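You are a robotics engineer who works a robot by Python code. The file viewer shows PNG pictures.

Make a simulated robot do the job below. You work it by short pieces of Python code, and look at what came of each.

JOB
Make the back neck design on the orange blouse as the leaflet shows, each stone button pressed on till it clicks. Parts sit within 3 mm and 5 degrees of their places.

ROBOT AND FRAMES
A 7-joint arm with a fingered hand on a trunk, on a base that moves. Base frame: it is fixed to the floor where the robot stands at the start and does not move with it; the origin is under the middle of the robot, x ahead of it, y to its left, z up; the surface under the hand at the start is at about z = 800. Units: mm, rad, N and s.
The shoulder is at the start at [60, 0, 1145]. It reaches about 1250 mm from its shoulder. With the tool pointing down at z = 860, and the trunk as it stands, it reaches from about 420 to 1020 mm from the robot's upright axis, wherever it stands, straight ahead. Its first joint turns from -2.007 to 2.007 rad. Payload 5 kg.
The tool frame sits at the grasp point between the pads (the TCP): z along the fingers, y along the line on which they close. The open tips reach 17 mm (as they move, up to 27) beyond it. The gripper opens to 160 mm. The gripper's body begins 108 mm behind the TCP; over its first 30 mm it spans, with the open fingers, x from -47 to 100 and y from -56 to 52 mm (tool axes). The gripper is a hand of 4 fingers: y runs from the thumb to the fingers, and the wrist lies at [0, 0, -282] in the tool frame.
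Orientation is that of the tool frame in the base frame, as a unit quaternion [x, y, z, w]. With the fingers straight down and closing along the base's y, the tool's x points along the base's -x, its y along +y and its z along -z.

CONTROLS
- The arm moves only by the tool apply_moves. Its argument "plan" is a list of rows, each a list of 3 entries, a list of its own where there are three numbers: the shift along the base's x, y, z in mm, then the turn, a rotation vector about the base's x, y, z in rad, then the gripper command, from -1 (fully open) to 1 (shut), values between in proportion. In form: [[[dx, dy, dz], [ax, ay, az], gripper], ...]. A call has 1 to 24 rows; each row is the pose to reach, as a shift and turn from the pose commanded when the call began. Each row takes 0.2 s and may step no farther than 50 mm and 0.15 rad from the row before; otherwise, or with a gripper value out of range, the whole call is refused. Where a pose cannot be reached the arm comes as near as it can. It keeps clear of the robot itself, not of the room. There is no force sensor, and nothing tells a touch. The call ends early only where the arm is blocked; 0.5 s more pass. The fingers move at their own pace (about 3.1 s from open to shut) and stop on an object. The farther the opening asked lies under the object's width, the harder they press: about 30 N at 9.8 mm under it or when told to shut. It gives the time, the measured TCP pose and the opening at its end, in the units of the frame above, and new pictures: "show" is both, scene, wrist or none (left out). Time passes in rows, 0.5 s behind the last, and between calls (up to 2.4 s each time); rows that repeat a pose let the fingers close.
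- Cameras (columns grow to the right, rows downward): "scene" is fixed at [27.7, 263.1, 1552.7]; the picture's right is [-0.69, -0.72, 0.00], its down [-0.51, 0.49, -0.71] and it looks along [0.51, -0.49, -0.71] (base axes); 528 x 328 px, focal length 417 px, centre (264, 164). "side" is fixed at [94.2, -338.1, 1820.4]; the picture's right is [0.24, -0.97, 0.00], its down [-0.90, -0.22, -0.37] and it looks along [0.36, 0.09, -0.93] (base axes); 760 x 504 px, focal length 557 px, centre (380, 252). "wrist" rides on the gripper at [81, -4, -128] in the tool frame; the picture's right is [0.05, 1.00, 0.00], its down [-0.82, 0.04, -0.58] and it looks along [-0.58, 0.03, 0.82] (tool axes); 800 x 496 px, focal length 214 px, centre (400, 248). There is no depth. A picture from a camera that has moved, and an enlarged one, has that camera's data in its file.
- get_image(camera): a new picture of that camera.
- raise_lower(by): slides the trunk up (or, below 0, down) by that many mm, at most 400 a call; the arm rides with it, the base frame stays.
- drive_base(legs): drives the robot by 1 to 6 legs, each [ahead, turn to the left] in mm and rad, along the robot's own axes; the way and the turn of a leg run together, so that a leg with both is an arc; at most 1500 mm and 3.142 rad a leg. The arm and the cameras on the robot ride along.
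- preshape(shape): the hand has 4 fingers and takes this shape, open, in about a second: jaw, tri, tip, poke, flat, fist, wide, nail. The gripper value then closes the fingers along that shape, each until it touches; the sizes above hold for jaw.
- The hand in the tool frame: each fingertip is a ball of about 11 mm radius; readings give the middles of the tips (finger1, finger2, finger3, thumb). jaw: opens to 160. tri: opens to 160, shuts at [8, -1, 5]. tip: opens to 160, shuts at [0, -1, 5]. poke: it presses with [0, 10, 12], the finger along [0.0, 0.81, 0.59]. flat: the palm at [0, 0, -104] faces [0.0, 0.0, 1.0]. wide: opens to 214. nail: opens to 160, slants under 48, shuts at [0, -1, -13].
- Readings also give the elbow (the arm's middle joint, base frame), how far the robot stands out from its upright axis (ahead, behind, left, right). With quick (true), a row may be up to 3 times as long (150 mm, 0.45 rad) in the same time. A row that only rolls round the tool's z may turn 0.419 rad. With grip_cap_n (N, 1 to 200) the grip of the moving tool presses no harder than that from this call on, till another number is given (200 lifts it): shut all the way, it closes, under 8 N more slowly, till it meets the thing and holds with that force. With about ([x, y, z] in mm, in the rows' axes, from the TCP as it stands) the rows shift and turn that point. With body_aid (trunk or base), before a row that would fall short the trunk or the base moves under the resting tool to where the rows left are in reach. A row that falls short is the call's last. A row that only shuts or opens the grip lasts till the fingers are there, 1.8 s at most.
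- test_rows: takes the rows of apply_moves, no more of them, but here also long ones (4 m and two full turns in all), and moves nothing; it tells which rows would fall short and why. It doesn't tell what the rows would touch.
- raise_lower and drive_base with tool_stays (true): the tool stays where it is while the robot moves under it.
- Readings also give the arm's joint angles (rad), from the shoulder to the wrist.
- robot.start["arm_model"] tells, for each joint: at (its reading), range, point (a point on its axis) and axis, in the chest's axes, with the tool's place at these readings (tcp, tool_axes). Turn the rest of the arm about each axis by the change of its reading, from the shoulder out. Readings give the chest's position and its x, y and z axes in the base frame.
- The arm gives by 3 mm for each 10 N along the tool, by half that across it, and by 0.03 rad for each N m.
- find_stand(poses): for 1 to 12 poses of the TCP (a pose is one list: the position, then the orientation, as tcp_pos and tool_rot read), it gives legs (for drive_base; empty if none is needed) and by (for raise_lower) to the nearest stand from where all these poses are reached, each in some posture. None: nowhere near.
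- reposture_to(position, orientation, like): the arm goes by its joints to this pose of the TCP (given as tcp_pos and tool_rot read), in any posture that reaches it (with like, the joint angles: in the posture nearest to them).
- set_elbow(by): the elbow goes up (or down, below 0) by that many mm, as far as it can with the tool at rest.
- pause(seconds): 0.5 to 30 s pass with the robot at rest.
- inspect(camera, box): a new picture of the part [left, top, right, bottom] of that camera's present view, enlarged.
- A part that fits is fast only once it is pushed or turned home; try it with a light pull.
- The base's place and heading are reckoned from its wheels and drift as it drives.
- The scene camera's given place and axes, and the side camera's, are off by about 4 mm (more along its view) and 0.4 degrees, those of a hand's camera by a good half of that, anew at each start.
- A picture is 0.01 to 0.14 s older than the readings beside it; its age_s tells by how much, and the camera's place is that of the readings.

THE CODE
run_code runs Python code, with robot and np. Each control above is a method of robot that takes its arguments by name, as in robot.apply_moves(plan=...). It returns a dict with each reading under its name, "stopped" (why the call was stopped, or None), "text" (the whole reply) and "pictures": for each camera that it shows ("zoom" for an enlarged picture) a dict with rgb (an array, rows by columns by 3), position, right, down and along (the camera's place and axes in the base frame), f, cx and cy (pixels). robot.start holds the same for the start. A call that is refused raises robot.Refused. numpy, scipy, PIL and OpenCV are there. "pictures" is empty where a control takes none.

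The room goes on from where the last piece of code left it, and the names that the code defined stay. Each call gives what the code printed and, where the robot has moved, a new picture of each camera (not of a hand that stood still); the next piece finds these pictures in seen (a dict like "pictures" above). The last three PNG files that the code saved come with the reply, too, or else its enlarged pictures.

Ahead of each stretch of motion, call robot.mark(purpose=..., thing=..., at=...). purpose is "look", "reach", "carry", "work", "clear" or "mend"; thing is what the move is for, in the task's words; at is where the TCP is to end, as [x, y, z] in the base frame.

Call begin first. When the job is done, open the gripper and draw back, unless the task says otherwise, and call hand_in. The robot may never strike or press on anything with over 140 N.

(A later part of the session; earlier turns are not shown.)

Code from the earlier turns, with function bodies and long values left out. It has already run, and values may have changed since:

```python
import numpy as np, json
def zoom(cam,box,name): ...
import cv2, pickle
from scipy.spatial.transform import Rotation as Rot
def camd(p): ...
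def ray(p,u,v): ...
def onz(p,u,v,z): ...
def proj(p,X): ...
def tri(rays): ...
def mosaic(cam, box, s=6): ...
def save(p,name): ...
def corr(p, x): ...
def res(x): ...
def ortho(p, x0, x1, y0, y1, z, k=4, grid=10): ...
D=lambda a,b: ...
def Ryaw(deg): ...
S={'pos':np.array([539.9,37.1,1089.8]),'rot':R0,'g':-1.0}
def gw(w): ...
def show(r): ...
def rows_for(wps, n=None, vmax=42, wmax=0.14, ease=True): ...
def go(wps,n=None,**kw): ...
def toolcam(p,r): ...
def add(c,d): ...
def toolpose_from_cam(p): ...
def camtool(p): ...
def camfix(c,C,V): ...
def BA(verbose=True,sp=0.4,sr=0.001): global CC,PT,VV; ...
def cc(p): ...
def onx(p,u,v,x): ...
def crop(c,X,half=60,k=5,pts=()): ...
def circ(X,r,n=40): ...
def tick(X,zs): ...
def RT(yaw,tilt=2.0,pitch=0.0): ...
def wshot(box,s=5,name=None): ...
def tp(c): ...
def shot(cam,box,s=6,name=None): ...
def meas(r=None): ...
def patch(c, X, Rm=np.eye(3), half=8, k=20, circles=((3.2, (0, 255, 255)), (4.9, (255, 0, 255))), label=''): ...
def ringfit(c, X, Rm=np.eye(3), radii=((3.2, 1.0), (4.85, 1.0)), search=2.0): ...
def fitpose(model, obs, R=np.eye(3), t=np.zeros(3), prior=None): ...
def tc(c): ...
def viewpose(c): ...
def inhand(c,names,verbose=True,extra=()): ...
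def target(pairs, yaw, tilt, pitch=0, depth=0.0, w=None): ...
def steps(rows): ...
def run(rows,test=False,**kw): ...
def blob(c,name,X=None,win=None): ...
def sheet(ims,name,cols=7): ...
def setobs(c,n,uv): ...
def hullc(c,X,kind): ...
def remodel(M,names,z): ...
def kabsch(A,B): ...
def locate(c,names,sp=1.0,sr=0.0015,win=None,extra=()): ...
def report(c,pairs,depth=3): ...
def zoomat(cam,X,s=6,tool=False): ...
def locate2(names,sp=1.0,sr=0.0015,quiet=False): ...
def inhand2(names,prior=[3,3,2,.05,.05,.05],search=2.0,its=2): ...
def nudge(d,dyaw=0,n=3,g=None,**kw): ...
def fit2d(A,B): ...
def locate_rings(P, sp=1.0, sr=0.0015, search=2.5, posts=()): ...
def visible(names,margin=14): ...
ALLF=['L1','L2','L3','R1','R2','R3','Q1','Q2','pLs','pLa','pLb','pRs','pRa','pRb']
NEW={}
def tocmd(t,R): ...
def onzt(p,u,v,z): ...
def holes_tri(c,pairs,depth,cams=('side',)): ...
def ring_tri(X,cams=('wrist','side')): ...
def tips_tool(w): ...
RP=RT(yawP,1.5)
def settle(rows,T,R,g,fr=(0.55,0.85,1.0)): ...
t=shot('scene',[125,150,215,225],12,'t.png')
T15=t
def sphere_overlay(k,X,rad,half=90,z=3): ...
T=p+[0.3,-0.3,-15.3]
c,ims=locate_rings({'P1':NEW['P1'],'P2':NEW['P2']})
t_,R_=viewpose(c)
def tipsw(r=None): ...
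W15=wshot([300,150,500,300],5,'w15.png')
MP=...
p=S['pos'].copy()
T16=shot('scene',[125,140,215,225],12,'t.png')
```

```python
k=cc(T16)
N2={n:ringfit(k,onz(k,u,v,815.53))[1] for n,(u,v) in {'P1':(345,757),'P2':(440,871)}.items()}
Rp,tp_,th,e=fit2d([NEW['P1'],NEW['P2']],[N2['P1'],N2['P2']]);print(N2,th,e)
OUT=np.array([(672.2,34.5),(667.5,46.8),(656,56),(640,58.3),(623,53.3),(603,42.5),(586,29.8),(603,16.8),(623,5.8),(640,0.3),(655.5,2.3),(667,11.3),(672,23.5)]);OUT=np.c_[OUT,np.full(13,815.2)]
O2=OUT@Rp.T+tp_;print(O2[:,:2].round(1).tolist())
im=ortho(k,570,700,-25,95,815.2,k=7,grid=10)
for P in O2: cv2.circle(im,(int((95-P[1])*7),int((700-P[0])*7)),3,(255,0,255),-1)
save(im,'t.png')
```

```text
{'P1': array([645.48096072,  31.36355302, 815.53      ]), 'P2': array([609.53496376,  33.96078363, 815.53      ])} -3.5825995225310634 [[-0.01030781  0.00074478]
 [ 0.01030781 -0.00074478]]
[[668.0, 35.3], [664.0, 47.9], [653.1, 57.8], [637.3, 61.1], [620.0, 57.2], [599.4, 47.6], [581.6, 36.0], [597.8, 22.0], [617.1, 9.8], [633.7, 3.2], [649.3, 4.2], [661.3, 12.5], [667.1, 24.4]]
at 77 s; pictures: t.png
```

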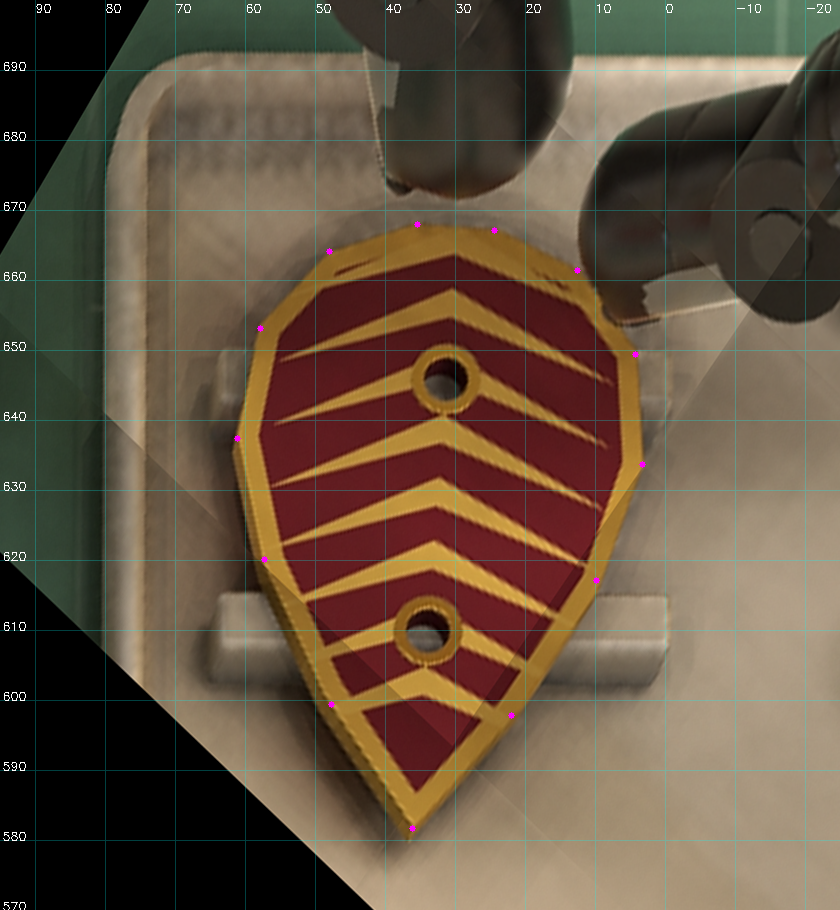

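```python
def tips_tool(w): return np.array([1.8,-(w/2+12.7),3.2]),np.array([1.8,w/2+10.3,5.4])
RV=RT(-269.25,1.5,-4);wV=54
tV=np.array([670.5,60,819.8])-RV.apply(tips_tool(wV)[0]);print(tV,tV+RV.apply(tips_tool(wV)[1]))
T=tocmd(tV,RV)-[1.5,0,0]
robot.mark(purpose='mend',thing='pendant',at=(T+[0,-21,0]).round(1).tolist())
rows=settle(rows_for([(T+[0,-3,30],RV,gw(wV))],n=9),T+[0,0,15],RV,gw(wV));print(steps(rows))
if run(rows,test=True): r=run(rows)
c,ims=locate_rings(N2);t_,R_=viewpose(c);print(tipsw())
W17=wshot([270,100,530,330],4,'w17.png')
```

```text
[630.88326378  61.05391781 824.15585455] [593.47352763  59.14514563 819.62173616]
(np.float64(8.413382197428096), 0.11745416524823929)
every row is in reach
fingertips at the last pose, as now bent (base frame): [[506.0, 28.0, 855.0], [619.0, 61.0, 833.0], [507.0, 88.0, 859.0], [649.0, 61.0, 835.0]]
t 80.0 pos [630.6, 60.3, 838.3] rpy [ 1.75 -3.91 90.99] w 53.2 stop None cmd [631.6  60.2 839.4]
  tips [[29.9, 125.0, -15.0], [-0.1, 37.6, 7.8], [-29.6, 123.0, -13.4], [-0.2, -39.3, 4.1]] q [-0.731, 0.869, -0.845, 2.03, 1.052, 0.806, 2.327] elbow [379.9, 243.4, 1445.6]
view [ 0.83 -1.19 -0.05] [-0.  -0.1  0.2] res [-0.2  0.1  0.2 -0.2]
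tool [630.04  61.02 838.18] [ 1.69 -3.99 90.92] cmd [631.6   60.16 839.35]
[array([669.3,  60.1, 834.1]), array([592.3,  59. , 832.7])]
at 80 s; pictures: scene, wrist, side, w17.png
```

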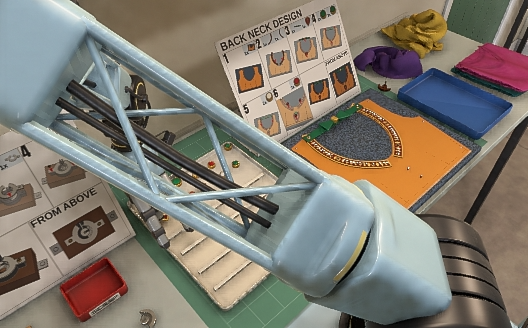

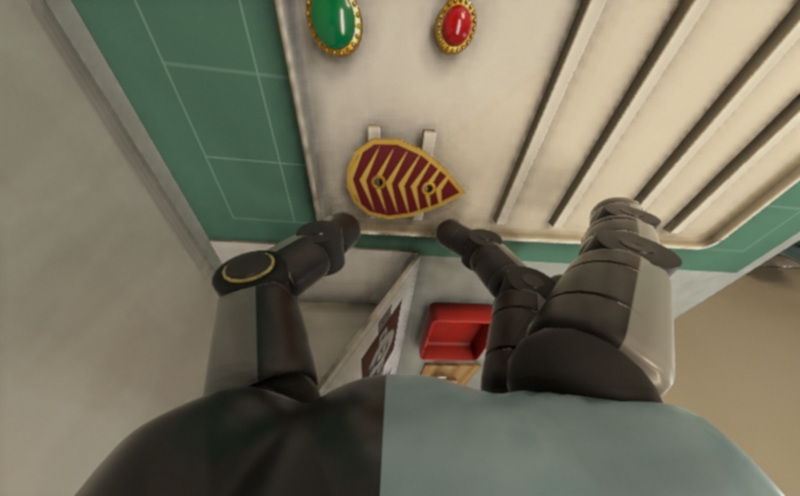

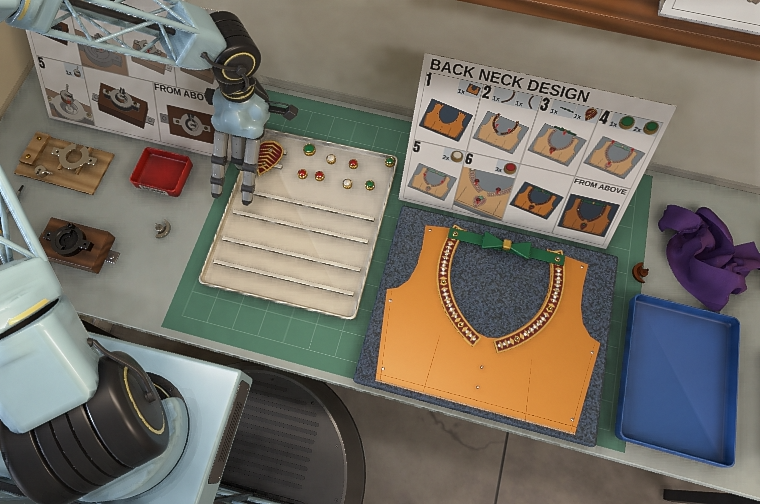

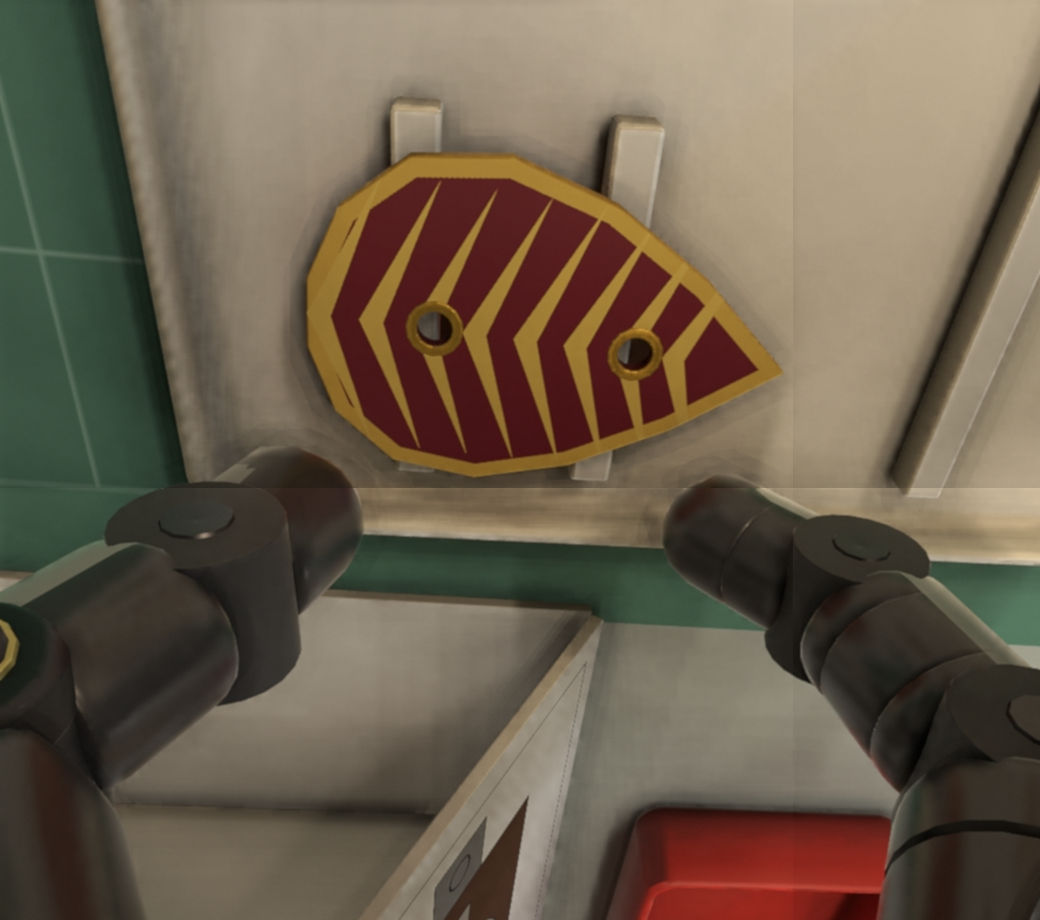

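```python
p=S['pos'].copy()
seq=[(0.5,0,-4),(1,0,-9),(1.1,0,-13),(1.1,-0.7,-14.3),(1.1,-4,-14.3),(1.1,-9,-14.3),(1.1,-14,-14.3),(1.1,-19,-14.3),(1.1,-21.5,-14.3),(1.1,-21.5,-14.3),(1.1,-19,-11),(1.1,-19,-2),(1.1,-21,6)]
r=run([(p+d_,RV,S['g']) for d_ in seq])
W18=wshot([270,100,530,330],4,'w18.png')
SD4=shot('side',[230,125,330,205],8,'t.png')
```

```text
t 83.0 pos [632.2, 40.9, 845.0] rpy [ 1.52 -3.98 90.51] w 53.2 stop None cmd [632.7  39.2 845.4]
  tips [[29.9, 125.0, -15.0], [-0.1, 37.6, 7.8], [-29.6, 123.0, -13.4], [-0.2, -39.3, 4.1]] q [-0.7, 0.857, -0.85, 2.032, 1.037, 0.81, 2.311] elbow [382.7, 228.1, 1453.4]
at 83 s; pictures: scene, wrist, side, w18.png, t.png
```

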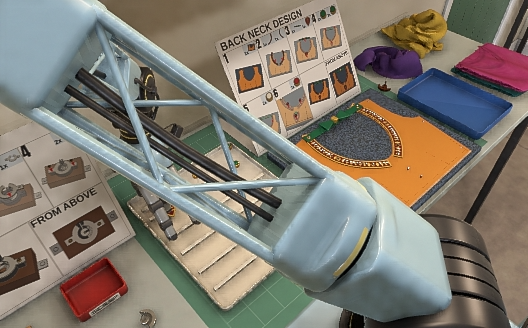

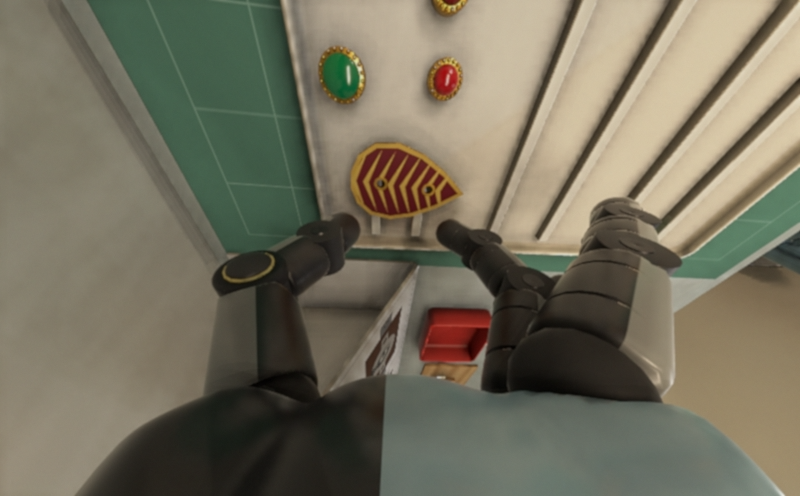

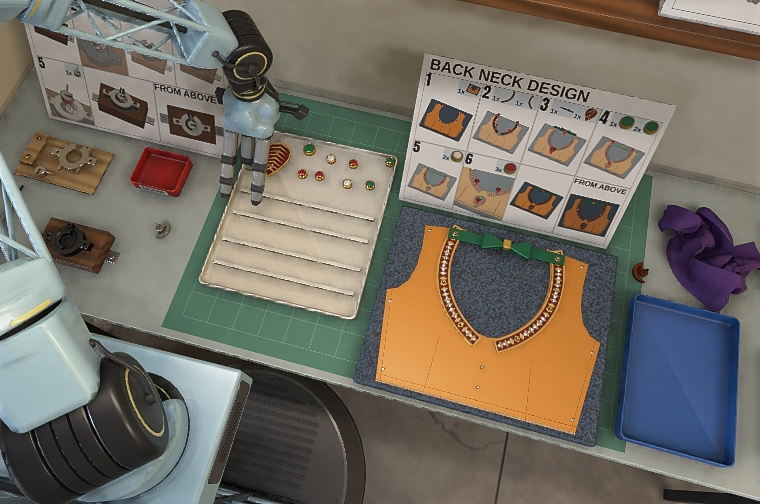

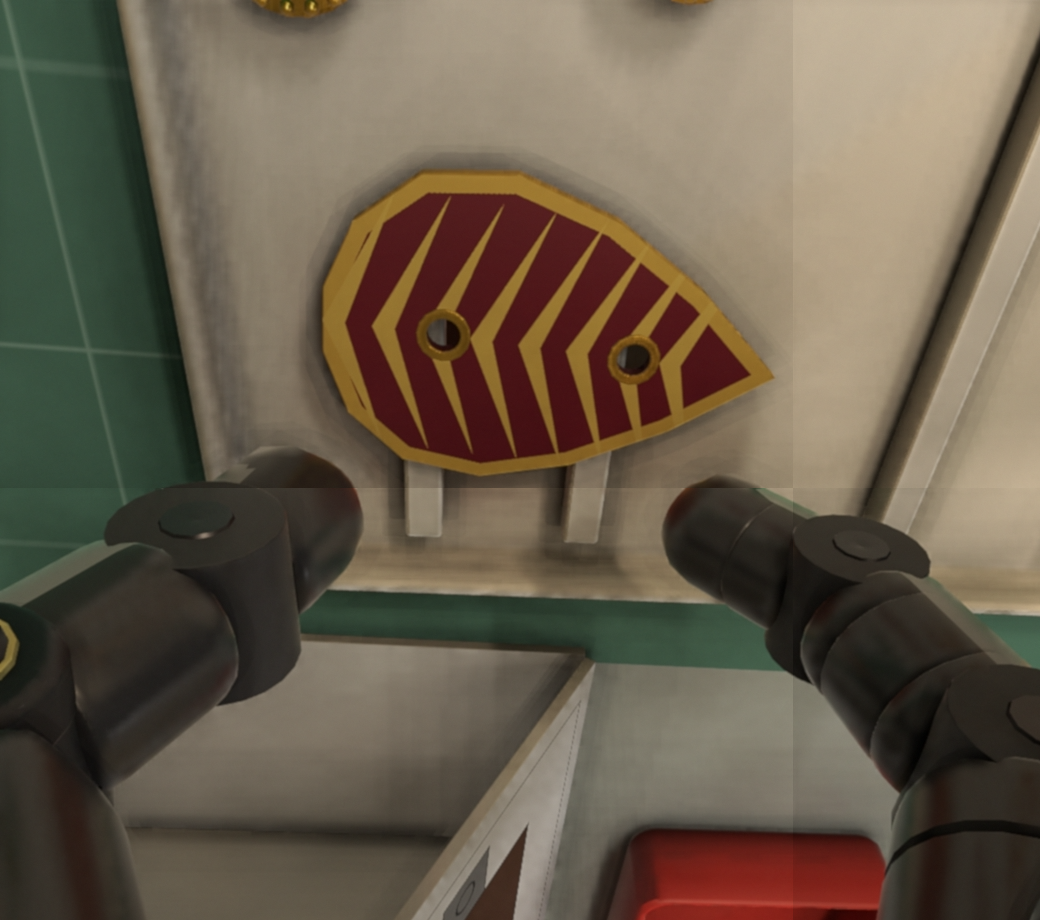

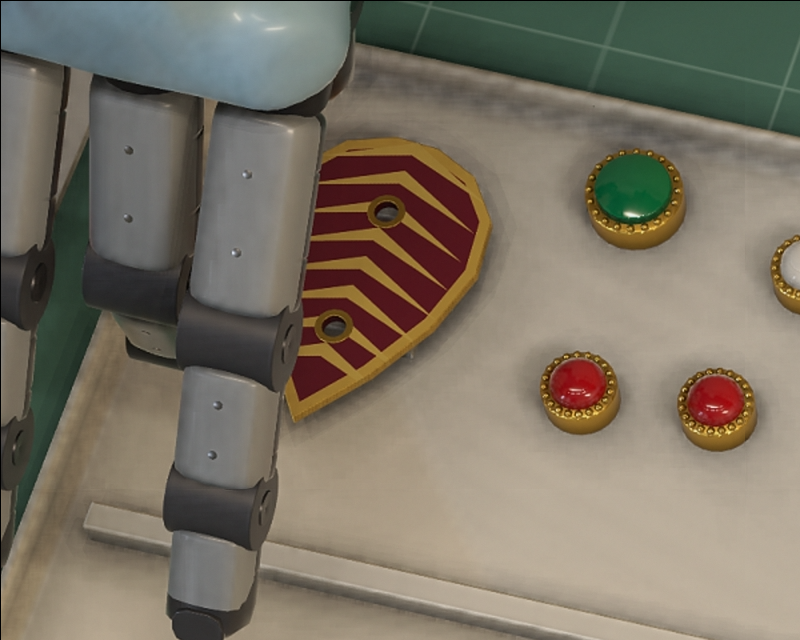

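```python
k=cc(SD4)
N3={n:ringfit(k,onz(k,u,v,815.53))[1] for n,(u,v) in {'P1':(386,211),'P2':(334,326)}.items()}
Rp,tp_,th,e=fit2d([NEW['P1'],NEW['P2']],[N3['P1'],N3['P2']]);print(N3,th)
O3=OUT@Rp.T+tp_;print(O3[:,:2].round(1).tolist())
def onfacet(a,b,s): 
    d=(b-a)/np.linalg.norm(b-a);return a+d*s,np.array([d[1],-d[0],0])
cL,nL=onfacet(O3[3],O3[4],7.0);cR,nR=onfacet(O3[9],O3[10],4.5);print(cL,nL,cR,nR)
TH=cL+11.45*nL;TH[2]=818.9;FI=cR+10.1*nR;FI[2]=818.0;print(TH,FI)
u=(FI-TH)*[1,1,0];L=np.linalg.norm(u);u/=L;yawP=np.degrees(np.arctan2(-u[0],u[1]));print(yawP,L-23)
RP=RT(yawP,1.0);wP=66
a,b=tips_tool(L-23);tP=(TH+FI)/2-RP.apply((a+b)/2);print(tP,tP+RP.apply(a),tP+RP.apply(b))
T=tocmd(tP,RP)-[1.7,0,0]
robot.mark(purpose='reach',thing='pendant',at=T.round(1).tolist())
rows=settle(rows_for([(T+[0,0,24],RP,gw(wP))],n=15),T+[0,0,14],RP,gw(wP));print(steps(rows))
if run(rows,test=True): r=run(rows)
c,ims=locate_rings(N3);t_,R_=viewpose(c);print(tipsw(),'want',tP)
```

```text
{'P1': array([644.82819449,  14.27043234, 815.53      ]), 'P2': array([608.98212341,  17.2564586 , 815.53      ])} -4.21177223195191
[[667.4, 18.0], [663.6, 30.6], [652.8, 40.6], [637.0, 44.1], [619.7, 40.3], [599.0, 31.0], [581.1, 19.6], [597.1, 5.4], [616.2, -7.0], [632.8, -13.8], [648.4, -12.9], [660.5, -4.8], [666.4, 7.0]]
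[630.18306127  42.60734457 815.2       ] [-0.21094552  0.97749782  0.        ] [637.25908715 -13.51286324 815.2       ] [ 0.05478649 -0.99849809  0.        ]
[627.76773502  53.79969459 818.9       ] [637.8124307  -23.59769398 818.        ]
-172.60543823580204 55.04647121357401
[631.14981257  13.75392007 822.77028798] [627.76602918  53.81283858 818.8687831 ] [637.81413654 -23.61083797 818.0312169 ]
(np.float64(5.5), 0.12300439808377099)
every row is in reach
fingertips at the last pose, as now bent (base frame): [[678.0, -104.0, 854.0], [637.0, -22.0, 831.0], [618.0, -111.0, 853.0], [627.0, 55.0, 832.0]]
t 86.9 pos [631.9, 16.4, 836.0] rpy [ 1.0400e+00  5.0000e-02 -1.7255e+02] w 64.6 stop None cmd [632.8  14.6 837.1]
  tips [[29.9, 125.0, -15.0], [-0.2, 42.8, 8.0], [-29.6, 123.0, -13.4], [-0.2, -45.2, 3.9]] q [-0.464, 0.724, -0.525, 2.053, 0.668, 0.534, 0.897] elbow [388.8, 141.6, 1490.2]
view [ 1.    0.22 -0.24] [ 0.  -0.  -0.1] res [ 0.2 -0.1 -0.2  0. ]
tool [630.54  14.38 835.5 ] [ 9.4000e-01 -1.0000e-01 -1.7255e+02] cmd [632.81  14.63 837.07]
[array([626.5,  59.4, 832.2]), array([637.9, -27.9, 829.5])] want [631.14981257  13.75392007 822.77028798]
at 87 s; pictures: scene, wrist, side, 642_zoom.png, 644_zoom.png
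```

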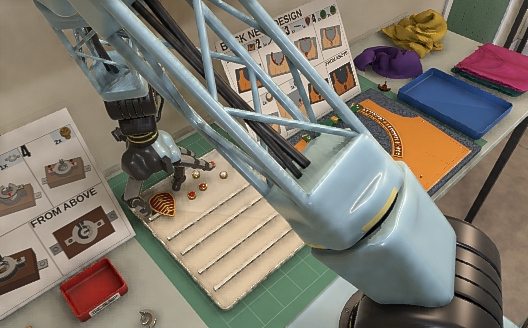

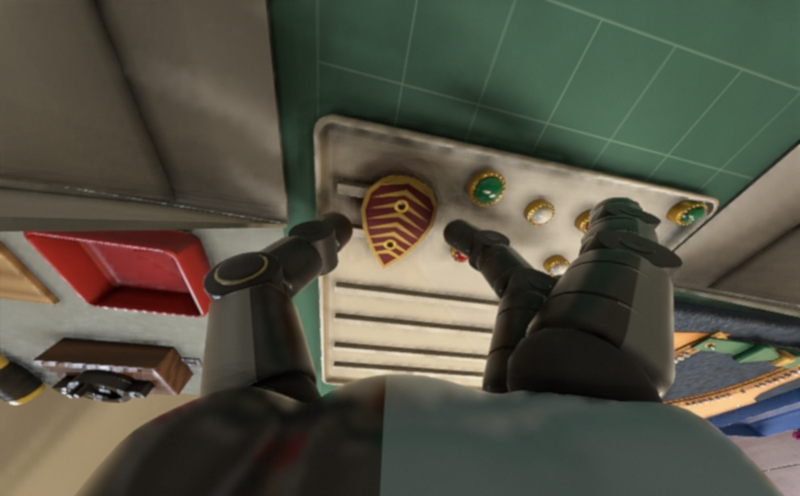

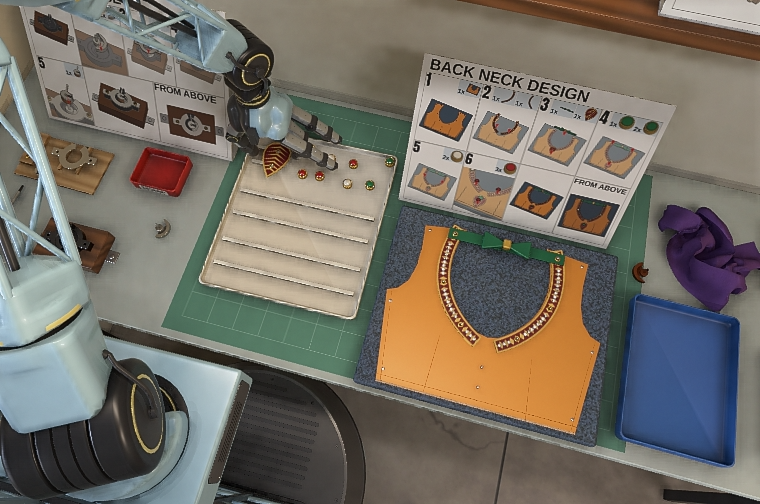

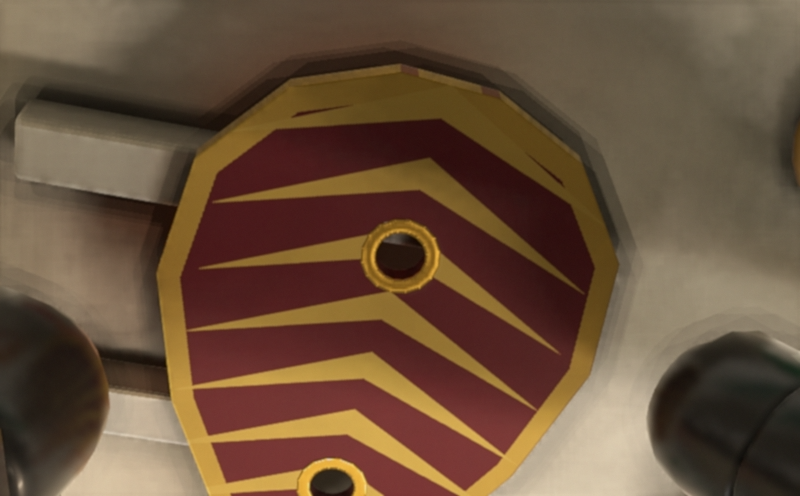

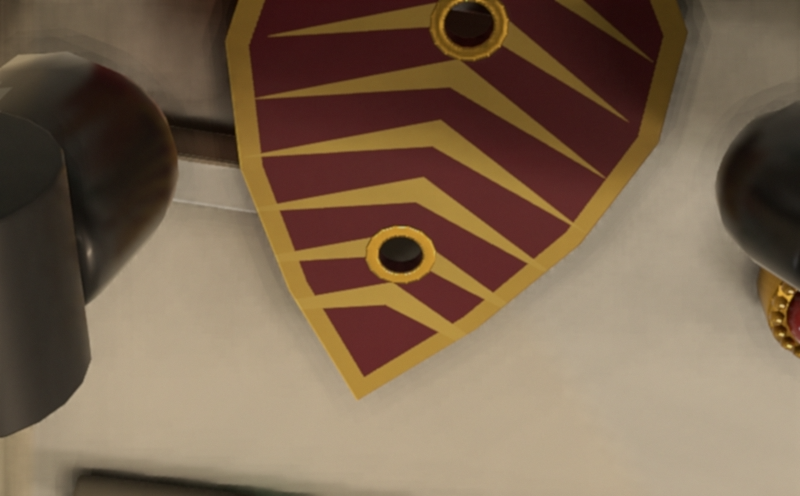

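```python
RP=RT(yawP,1.7)
p=S['pos'].copy();T=p+[0.6,-1.2,-13.5]
r=run([(p+(T-p)*a,RP,S['g']) for a in (0.2,0.5,0.78,0.94,1.0)])
c,ims=locate_rings(N3);t_,R_=viewpose(c);tw=tipsw();print(tw)
MP={'P1':N3['P1'].copy(),'P2':N3['P2'].copy()}
HOLD={'M':MP,'R':R_.T,'t':-R_.T@t_}
if tw[0][2]<819.9 and abs(tw[0][0]-627.5)<2:
    r=run([(S['pos'],S['rot'],1.0)]*3,grip_cap_n=8)
W19=wshot([300,150,500,300],5,'w19.png')
```

```text
t 88.4 pos [633.5, 14.8, 825.0] rpy [ 1.6100e+00  1.0000e-02 -1.7243e+02] w 65.1 stop None cmd [633.4  13.4 823.6]
  tips [[29.9, 125.0, -15.0], [-0.2, 42.8, 8.0], [-29.6, 123.0, -13.4], [-0.2, -45.2, 3.9]] q [-0.456, 0.747, -0.515, 2.047, 0.677, 0.515, 0.894] elbow [397.7, 140.6, 1485.3]
view [ 0.96  0.5  -0.41] [ 0.  0. -0.] res [-0.  -0.1 -0.   0. ]
tool [632.02  12.77 823.45] [   1.57   -0.19 -172.69] cmd [633.41  13.43 823.57]
[array([628.1,  57.7, 819.6]), array([639.3, -29.6, 817.9])]
t 90.3 pos [633.1, 14.6, 824.7] rpy [ 1.6000e+00 -1.1000e-01 -1.7243e+02] w 51.2 stop None cmd [633.4  13.4 823.6]
  tips [[29.1, 101.8, 0.5], [0.2, 33.7, 5.9], [-29.7, 103.8, 0.0], [0.1, -38.6, 4.0]] q [-0.459, 0.747, -0.517, 2.047, 0.675, 0.513, 0.895] elbow [400.9, 141.6, 1482.0]
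at 90 s; pictures: scene, wrist, side, w19.png
```

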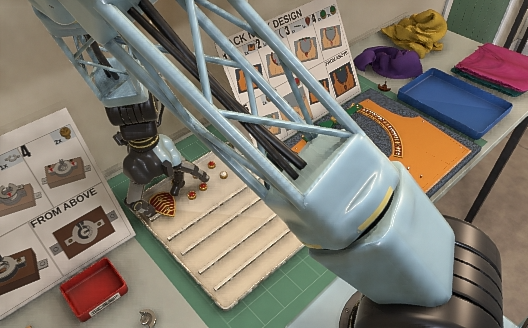

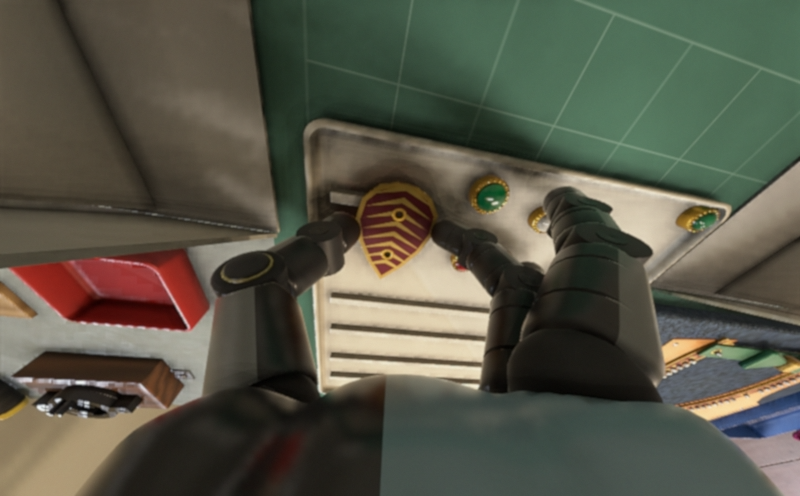

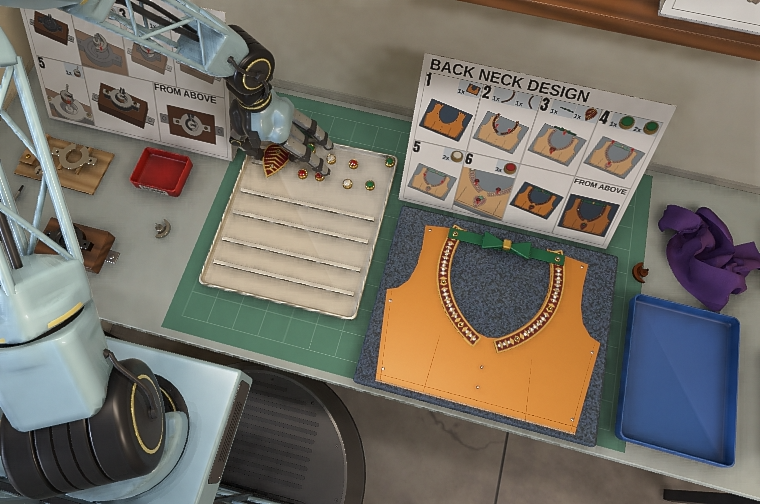

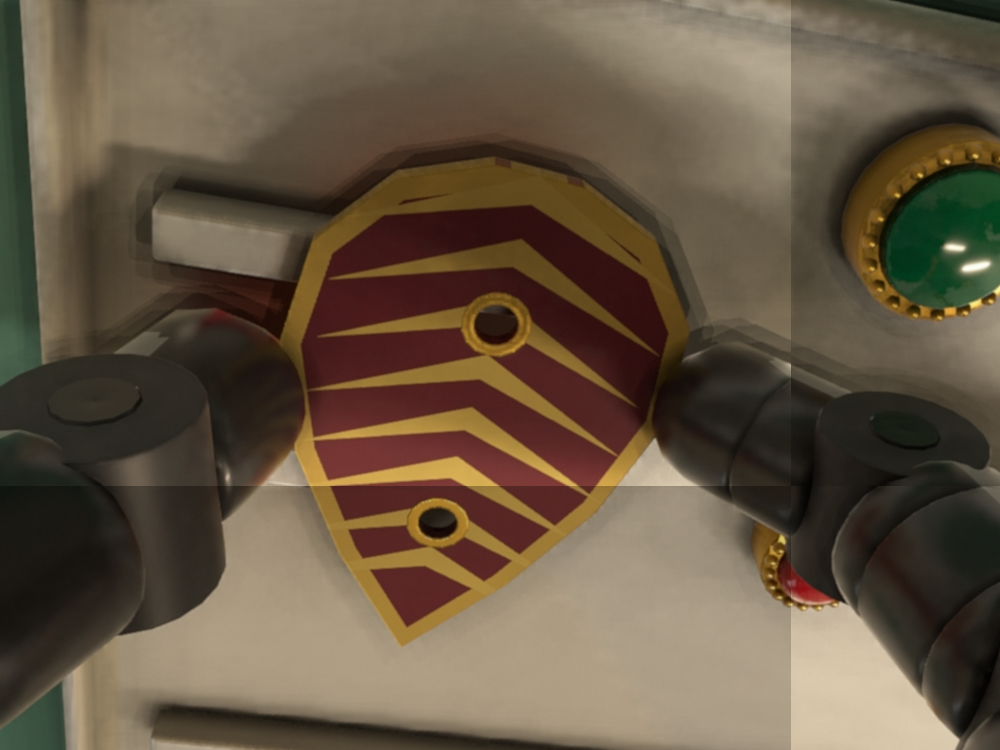

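```python
robot.mark(purpose='carry',thing='pendant',at=[284,-470,842])
p=S['pos'].copy()
r=run([(p+[0,0,dz],S['rot'],S['g']) for dz in (2,5,10,17,25)])
W19=wshot([300,150,500,300],5,'w19.png')
T19=shot('scene',[125,150,215,235],12,'t.png')
```

```text
t 91.9 pos [630.4, 13.0, 847.3] rpy [ 1.6000e+00 -1.1000e-01 -1.7243e+02] w 43.4 stop None cmd [633.4  13.4 848.6]
  tips [[30.2, 96.3, 3.3], [0.5, 31.4, 7.6], [-30.4, 96.8, 4.3], [-0.6, -35.1, 4.2]] q [-0.497, 0.712, -0.565, 2.056, 0.66, 0.553, 0.906] elbow [381.0, 147.0, 1498.7]
at 92 s; pictures: scene, wrist, side, w19.png, t.png
```

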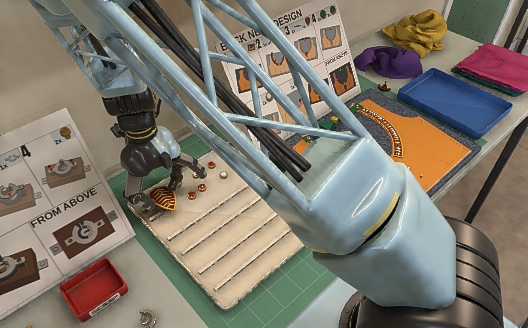

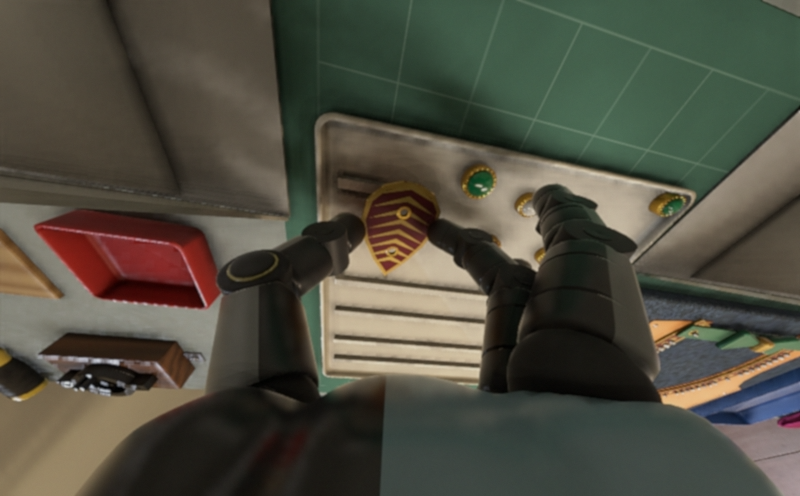

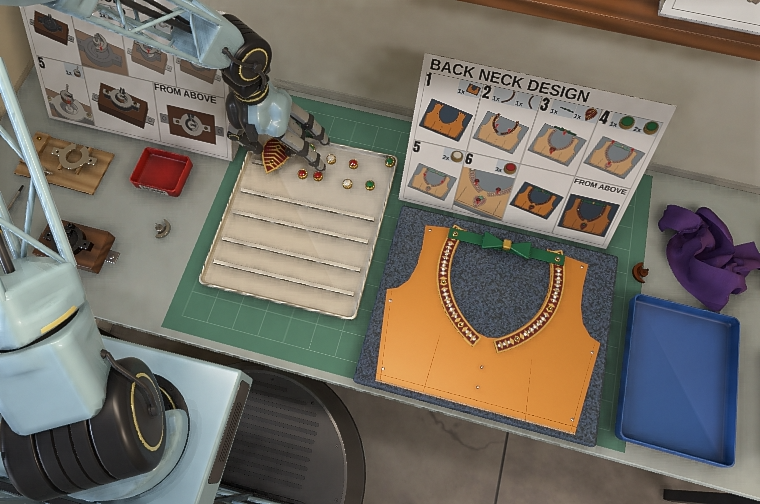

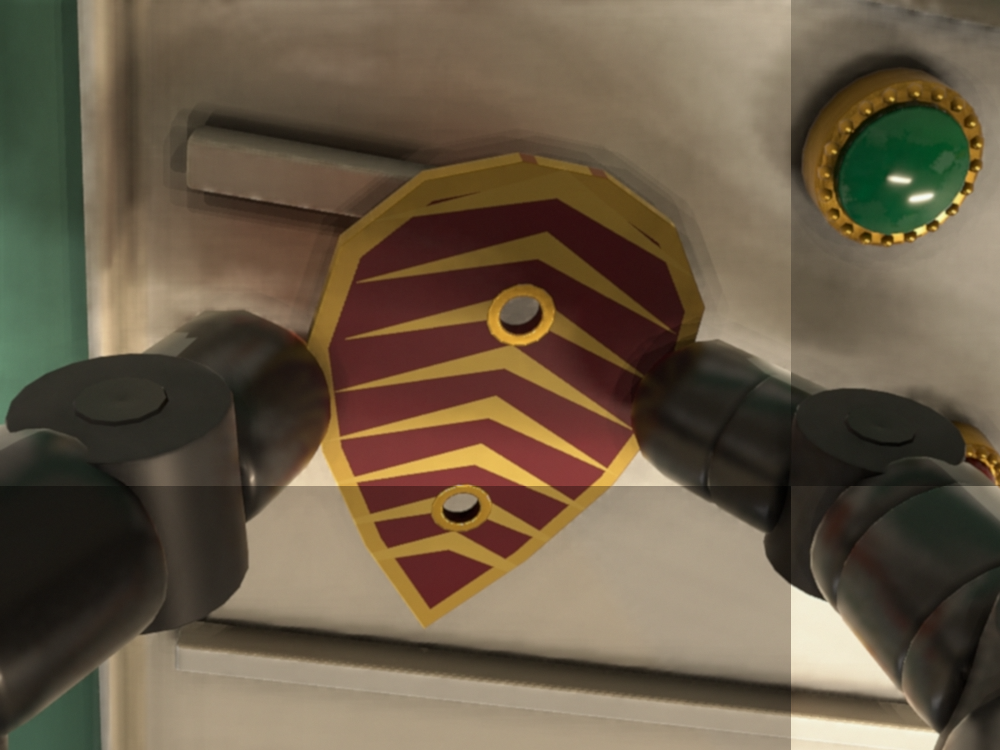

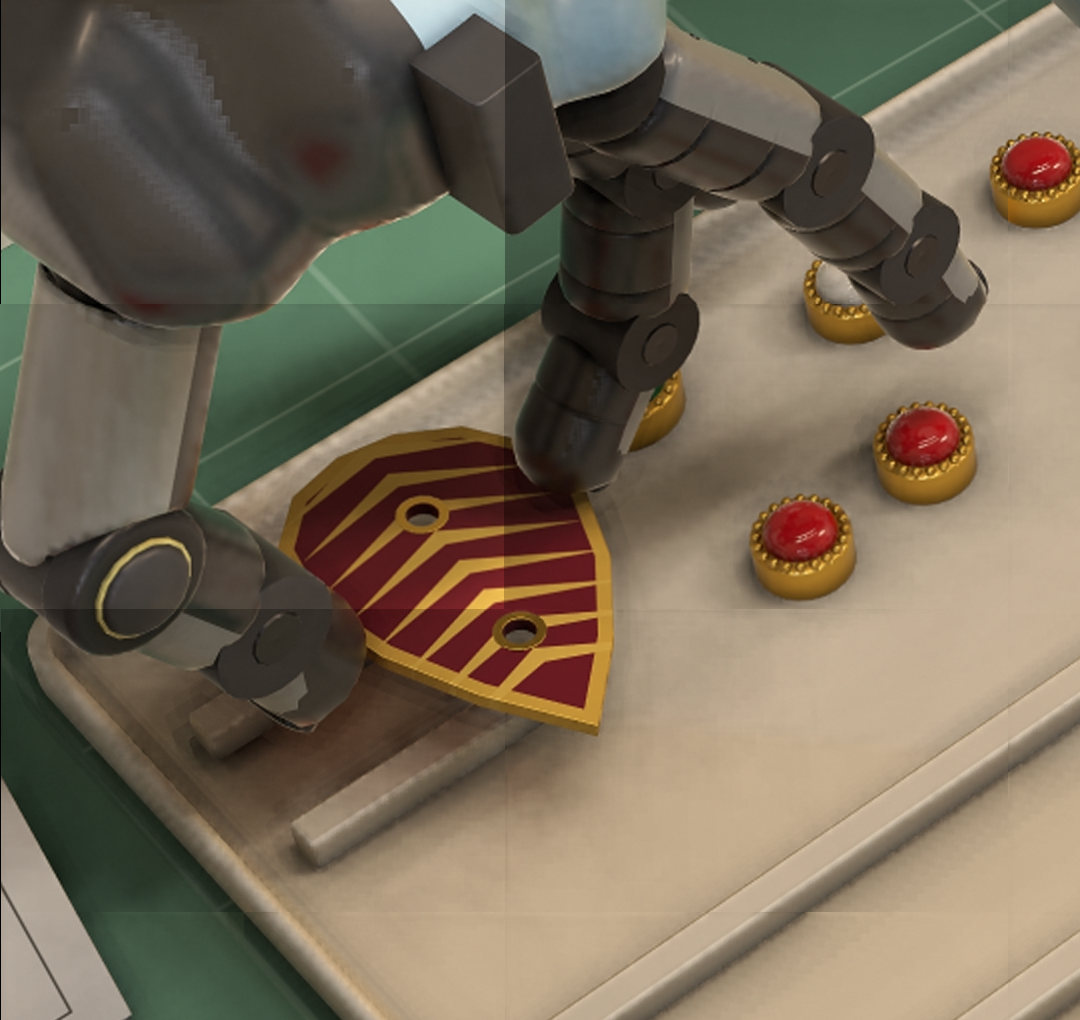

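```python
O3n={'Ptip':O3[6],'Pa':O3[10],'Pb':O3[11],'Pc':O3[2],'Pd':O3[5],'Pe':O3[8],'Pf':O3[7]}
MP.update({k:v.copy() for k,v in O3n.items()})
w=cc(W19);s=cc(T19)
ob=[(w,'P1',521,314,1),(w,'P2',461,508,1),(w,'Ptip',426,629,2),(w,'Pa',704,308,2),(s,'P1',422,515,1),(s,'P2',520,631,1),(s,'Ptip',600,727,2),(s,'Pe',610,551,2),(s,'Pf',612,648,2),(w,'Pf',532,557,4)]
ob=ob[:-1]
Rw,tw_,e=fitpose(MP,ob,t=np.array([0,0,20.]));print(e.round(1))
print(Rot.from_matrix(Rw).as_euler('xyz',degrees=True).round(2))
for n in('P1','P2','Ptip'): print(n,(Rw@MP[n]+tw_).round(2))
t_,R_=viewpose(W19);print(tipsw())
print('contacts',(Rw@cL+tw_).round(1),(Rw@cR+tw_).round(1))
HOLD={'M':MP,'R':R_.T@Rw,'t':R_.T@(tw_-t_)}
for k in (w,s):
    im=k['rgb'].copy()
    for q in proj(k,O3@Rw.T+tw_): cv2.circle(im,(int(q[0]),int(q[1])),3,(0,255,255),-1)
    save(im,'t_%s.png'%k['cam'])
```

```text
[-0.3  0.8  0.8 -0.2 -0.8 -0.8 -0.2 -0.6  1.1  0.1  0.3  0.8 -0.7  0.1
 -2.   1.1 -0.3 -3.3]
[ 7.94 -2.34  0.5 ]
P1 [643.28  10.7  836.29]
P2 [607.42  13.34 835.24]
Ptip [579.52  15.49 834.1 ]
[array([626.8,  47.5, 843.1]), array([635.5, -18.5, 841.6])]
contacts [628.3  38.7 839.3] [636.1 -16.8 831.8]
at 92 s; pictures: t_wrist.png, t_scene.png
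```

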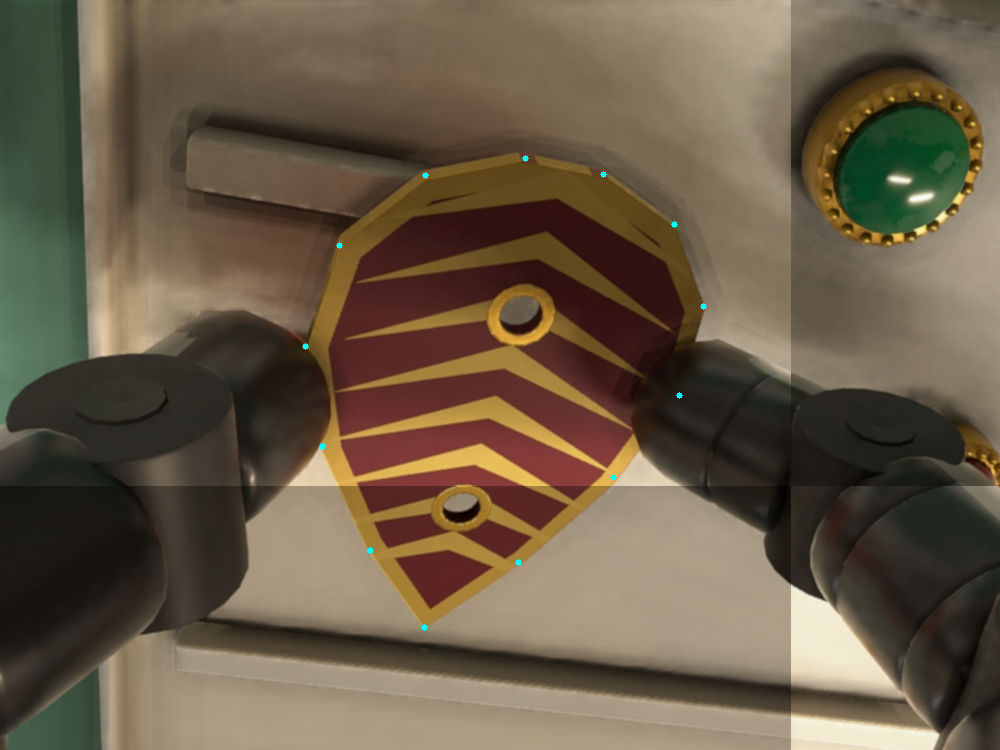

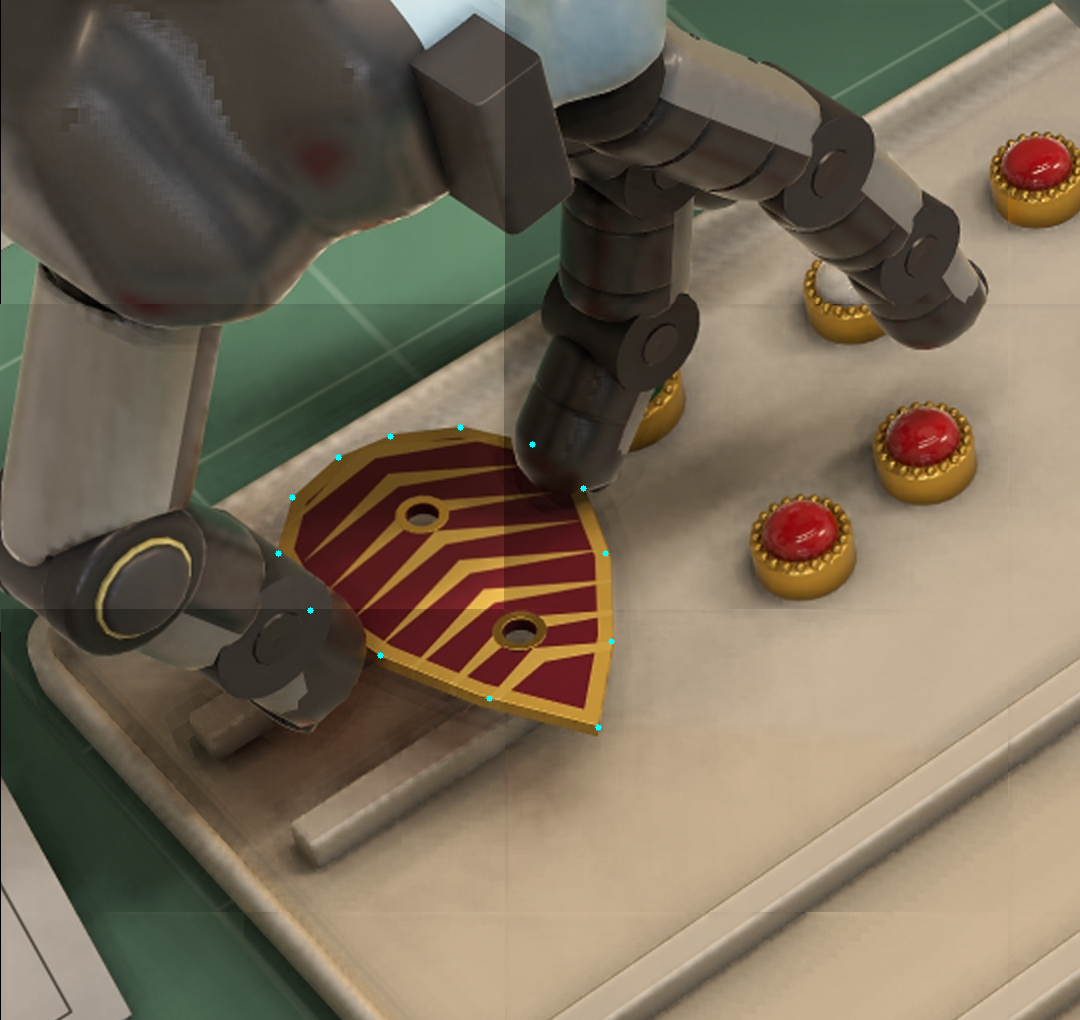

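```python
PPp=[('P1','Q1'),('P2','Q2')]
xy,yaw,dz,e=target(PPp,-170,1.7,0,depth=3.3);print(xy,yaw,dz,e.round(2))
Rn=RT(yaw,1.7,0);T=tocmd(np.r_[xy,831.8+4-dz.min()],Rn)-[1,0,0];print(T)
wps=[([600,-50,866],RT(-172,1.7),S['g']),([430,-290,874],RT(-171,1.7),S['g']),(T+[6,8,14],Rn,S['g']),(T+[0,0,5],Rn,S['g'])]
rows=settle(rows_for(wps,n=21),T,Rn,S['g']);print(steps(rows))
if run(rows,test=True):
    r=run(rows);print(visible(ALLF))
```

```text
[ 285.2405796  -471.27687662] -169.91673669510146 [-13.97375601 -15.08286854] [-0.05  0.    0.05 -0.  ]
[ 287.5839553  -470.33494163  851.17693529]
(np.float64(33.0468918758983), 0.004399461839957796)
every row is in reach
fingertips at the last pose, as now bent (base frame): [[333.0, -559.0, 850.0], [292.0, -500.0, 845.0], [274.0, -570.0, 850.0], [280.0, -434.0, 846.0]]
t 97.1 pos [286.3, -467.4, 850.8] rpy [ 1.7100e+00 -1.5000e-01 -1.6979e+02] w 43.1 stop None cmd [ 287.6 -470.3  851.2]
  tips [[30.1, 94.7, 4.0], [0.5, 31.4, 7.6], [-29.7, 95.2, 5.0], [-0.6, -35.1, 4.2]] q [0.735, 0.607, -0.443, 2.203, 0.609, 0.419, -0.276] elbow [281.0, -225.5, 1535.6]
[('L3', 344, 73), ('R3', 513, 128), ('Q1', 404, 206), ('Q2', 393, 245), ('pLb', 175, 209), ('pRa', 683, 162), ('pRb', 549, 280)]
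at 97 s; pictures: scene, wrist, side
```

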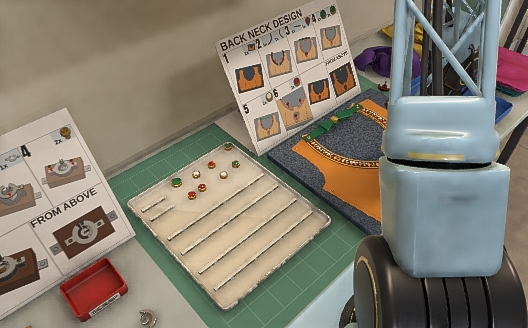

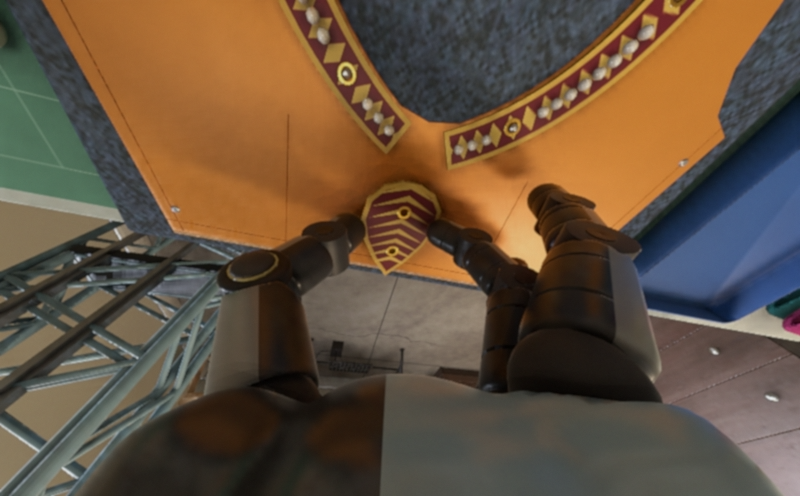

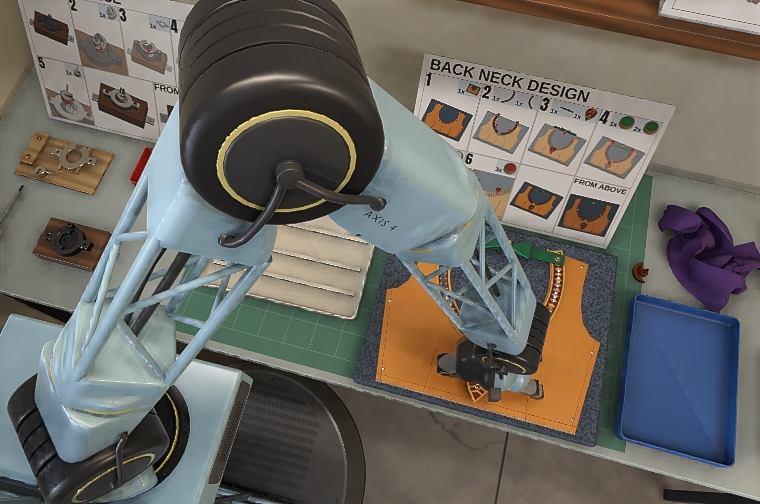

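```python
c,ims=locate2(['pLb','pRa','L3','R3']); ims+=inhand2(['P1','P2'],prior=[1,1,.3,.005,.01,.03]); d,dy=report(c,PPp,3.3)
t_,R_=viewpose(c)
z=zoomat('side',R_@(HOLD['R']@MP['Ptip']+HOLD['t'])+t_);k=cc(z);im=k['rgb'].copy()
for q in proj(k,(np.vstack([O3,MP['P2']])@HOLD['R'].T+HOLD['t'])@R_.T+t_): cv2.circle(im,(int(q[0]),int(q[1])),2,(0,255,255),-1)
save(im,'t2.png');sheet(ims,'t.png',6)
```

```text
view [-0.35  0.62 -0.75] [-2.4 -1.1  2.2] res [ 0.  -1.8  0.  -0.4 -1.   6.7  1.1 -0.5]
holes in tool {'P1': [13.47, 3.25, 10.78], 'P2': [-21.73, -4.07, 11.84]} change [-0.01  0.27 -0.02] res [ 0.  0.  0. -0.]
P1 bottom minus Q1 tip [-0.94  1.77  4.97]
P2 bottom minus Q2 tip [-0.84  1.64  3.8 ]
tool [ 284.28 -469.58  850.75] [   1.8    -0.24 -169.74] need dxy [ 0.89 -1.72] dyaw -0.2
at 97 s; pictures: t2.png, t.png
```

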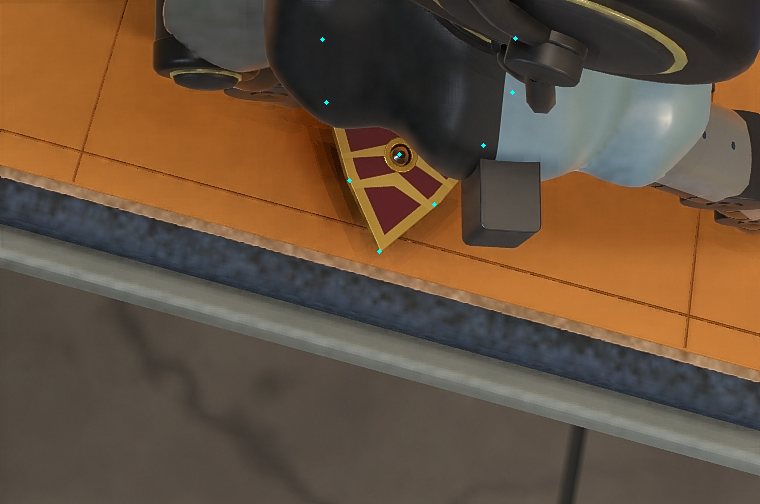

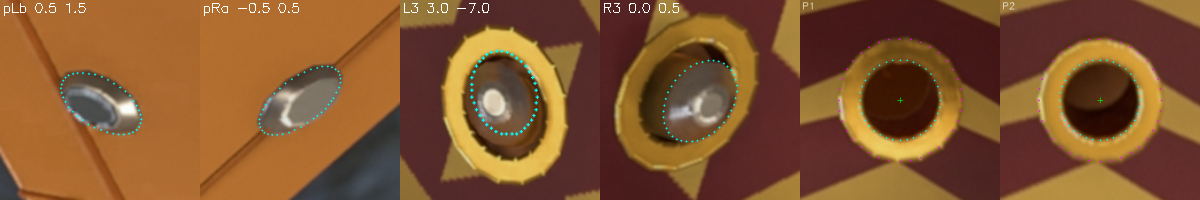

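```python
r=nudge([0.7,-0.8,-2.2],-0.1,n=3)
c,ims=locate2(['pLb','pRa','R3']); d,dy=report(c,PPp,3.3)
d2,dy2,i2,W=holes_tri(c,[('P2','Q2')],3.3)
sheet(ims+i2,'t.png',6)
```

```text
t 97.8 pos [287.3, -470.1, 848.7] rpy [   1.7    -0.27 -169.79] w 43.1 stop None cmd [ 288.3 -471.1  849. ]
  tips [[30.1, 94.7, 4.0], [0.5, 31.4, 7.6], [-29.7, 95.2, 5.0], [-0.6, -35.1, 4.2]] q [0.738, 0.613, -0.442, 2.197, 0.611, 0.417, -0.278] elbow [284.1, -229.5, 1531.6]
view [ 0.38  0.73 -0.63] [-0.9 -0.2  0.3] res [ 0.1 -0.1  0.2  0.  -0.2  0. ]
P1 bottom minus Q1 tip [-0.18 -0.27  3.11]
P2 bottom minus Q2 tip [-0.09 -0.38  1.96]
tool [ 285.04 -471.61  848.89] [   1.77   -0.29 -169.78] need dxy [0.14 0.31] dyaw -0.16
P2 tri [ 262.78 -472.01  836.92] [0.1 0.1] vs model [-0.17 -0.17 -0.12] | bottom minus Q2 [-0.37 -1.    1.81]
need [0.37 1.  ] 0.0
at 98 s; pictures: scene, wrist, side, t.png
```

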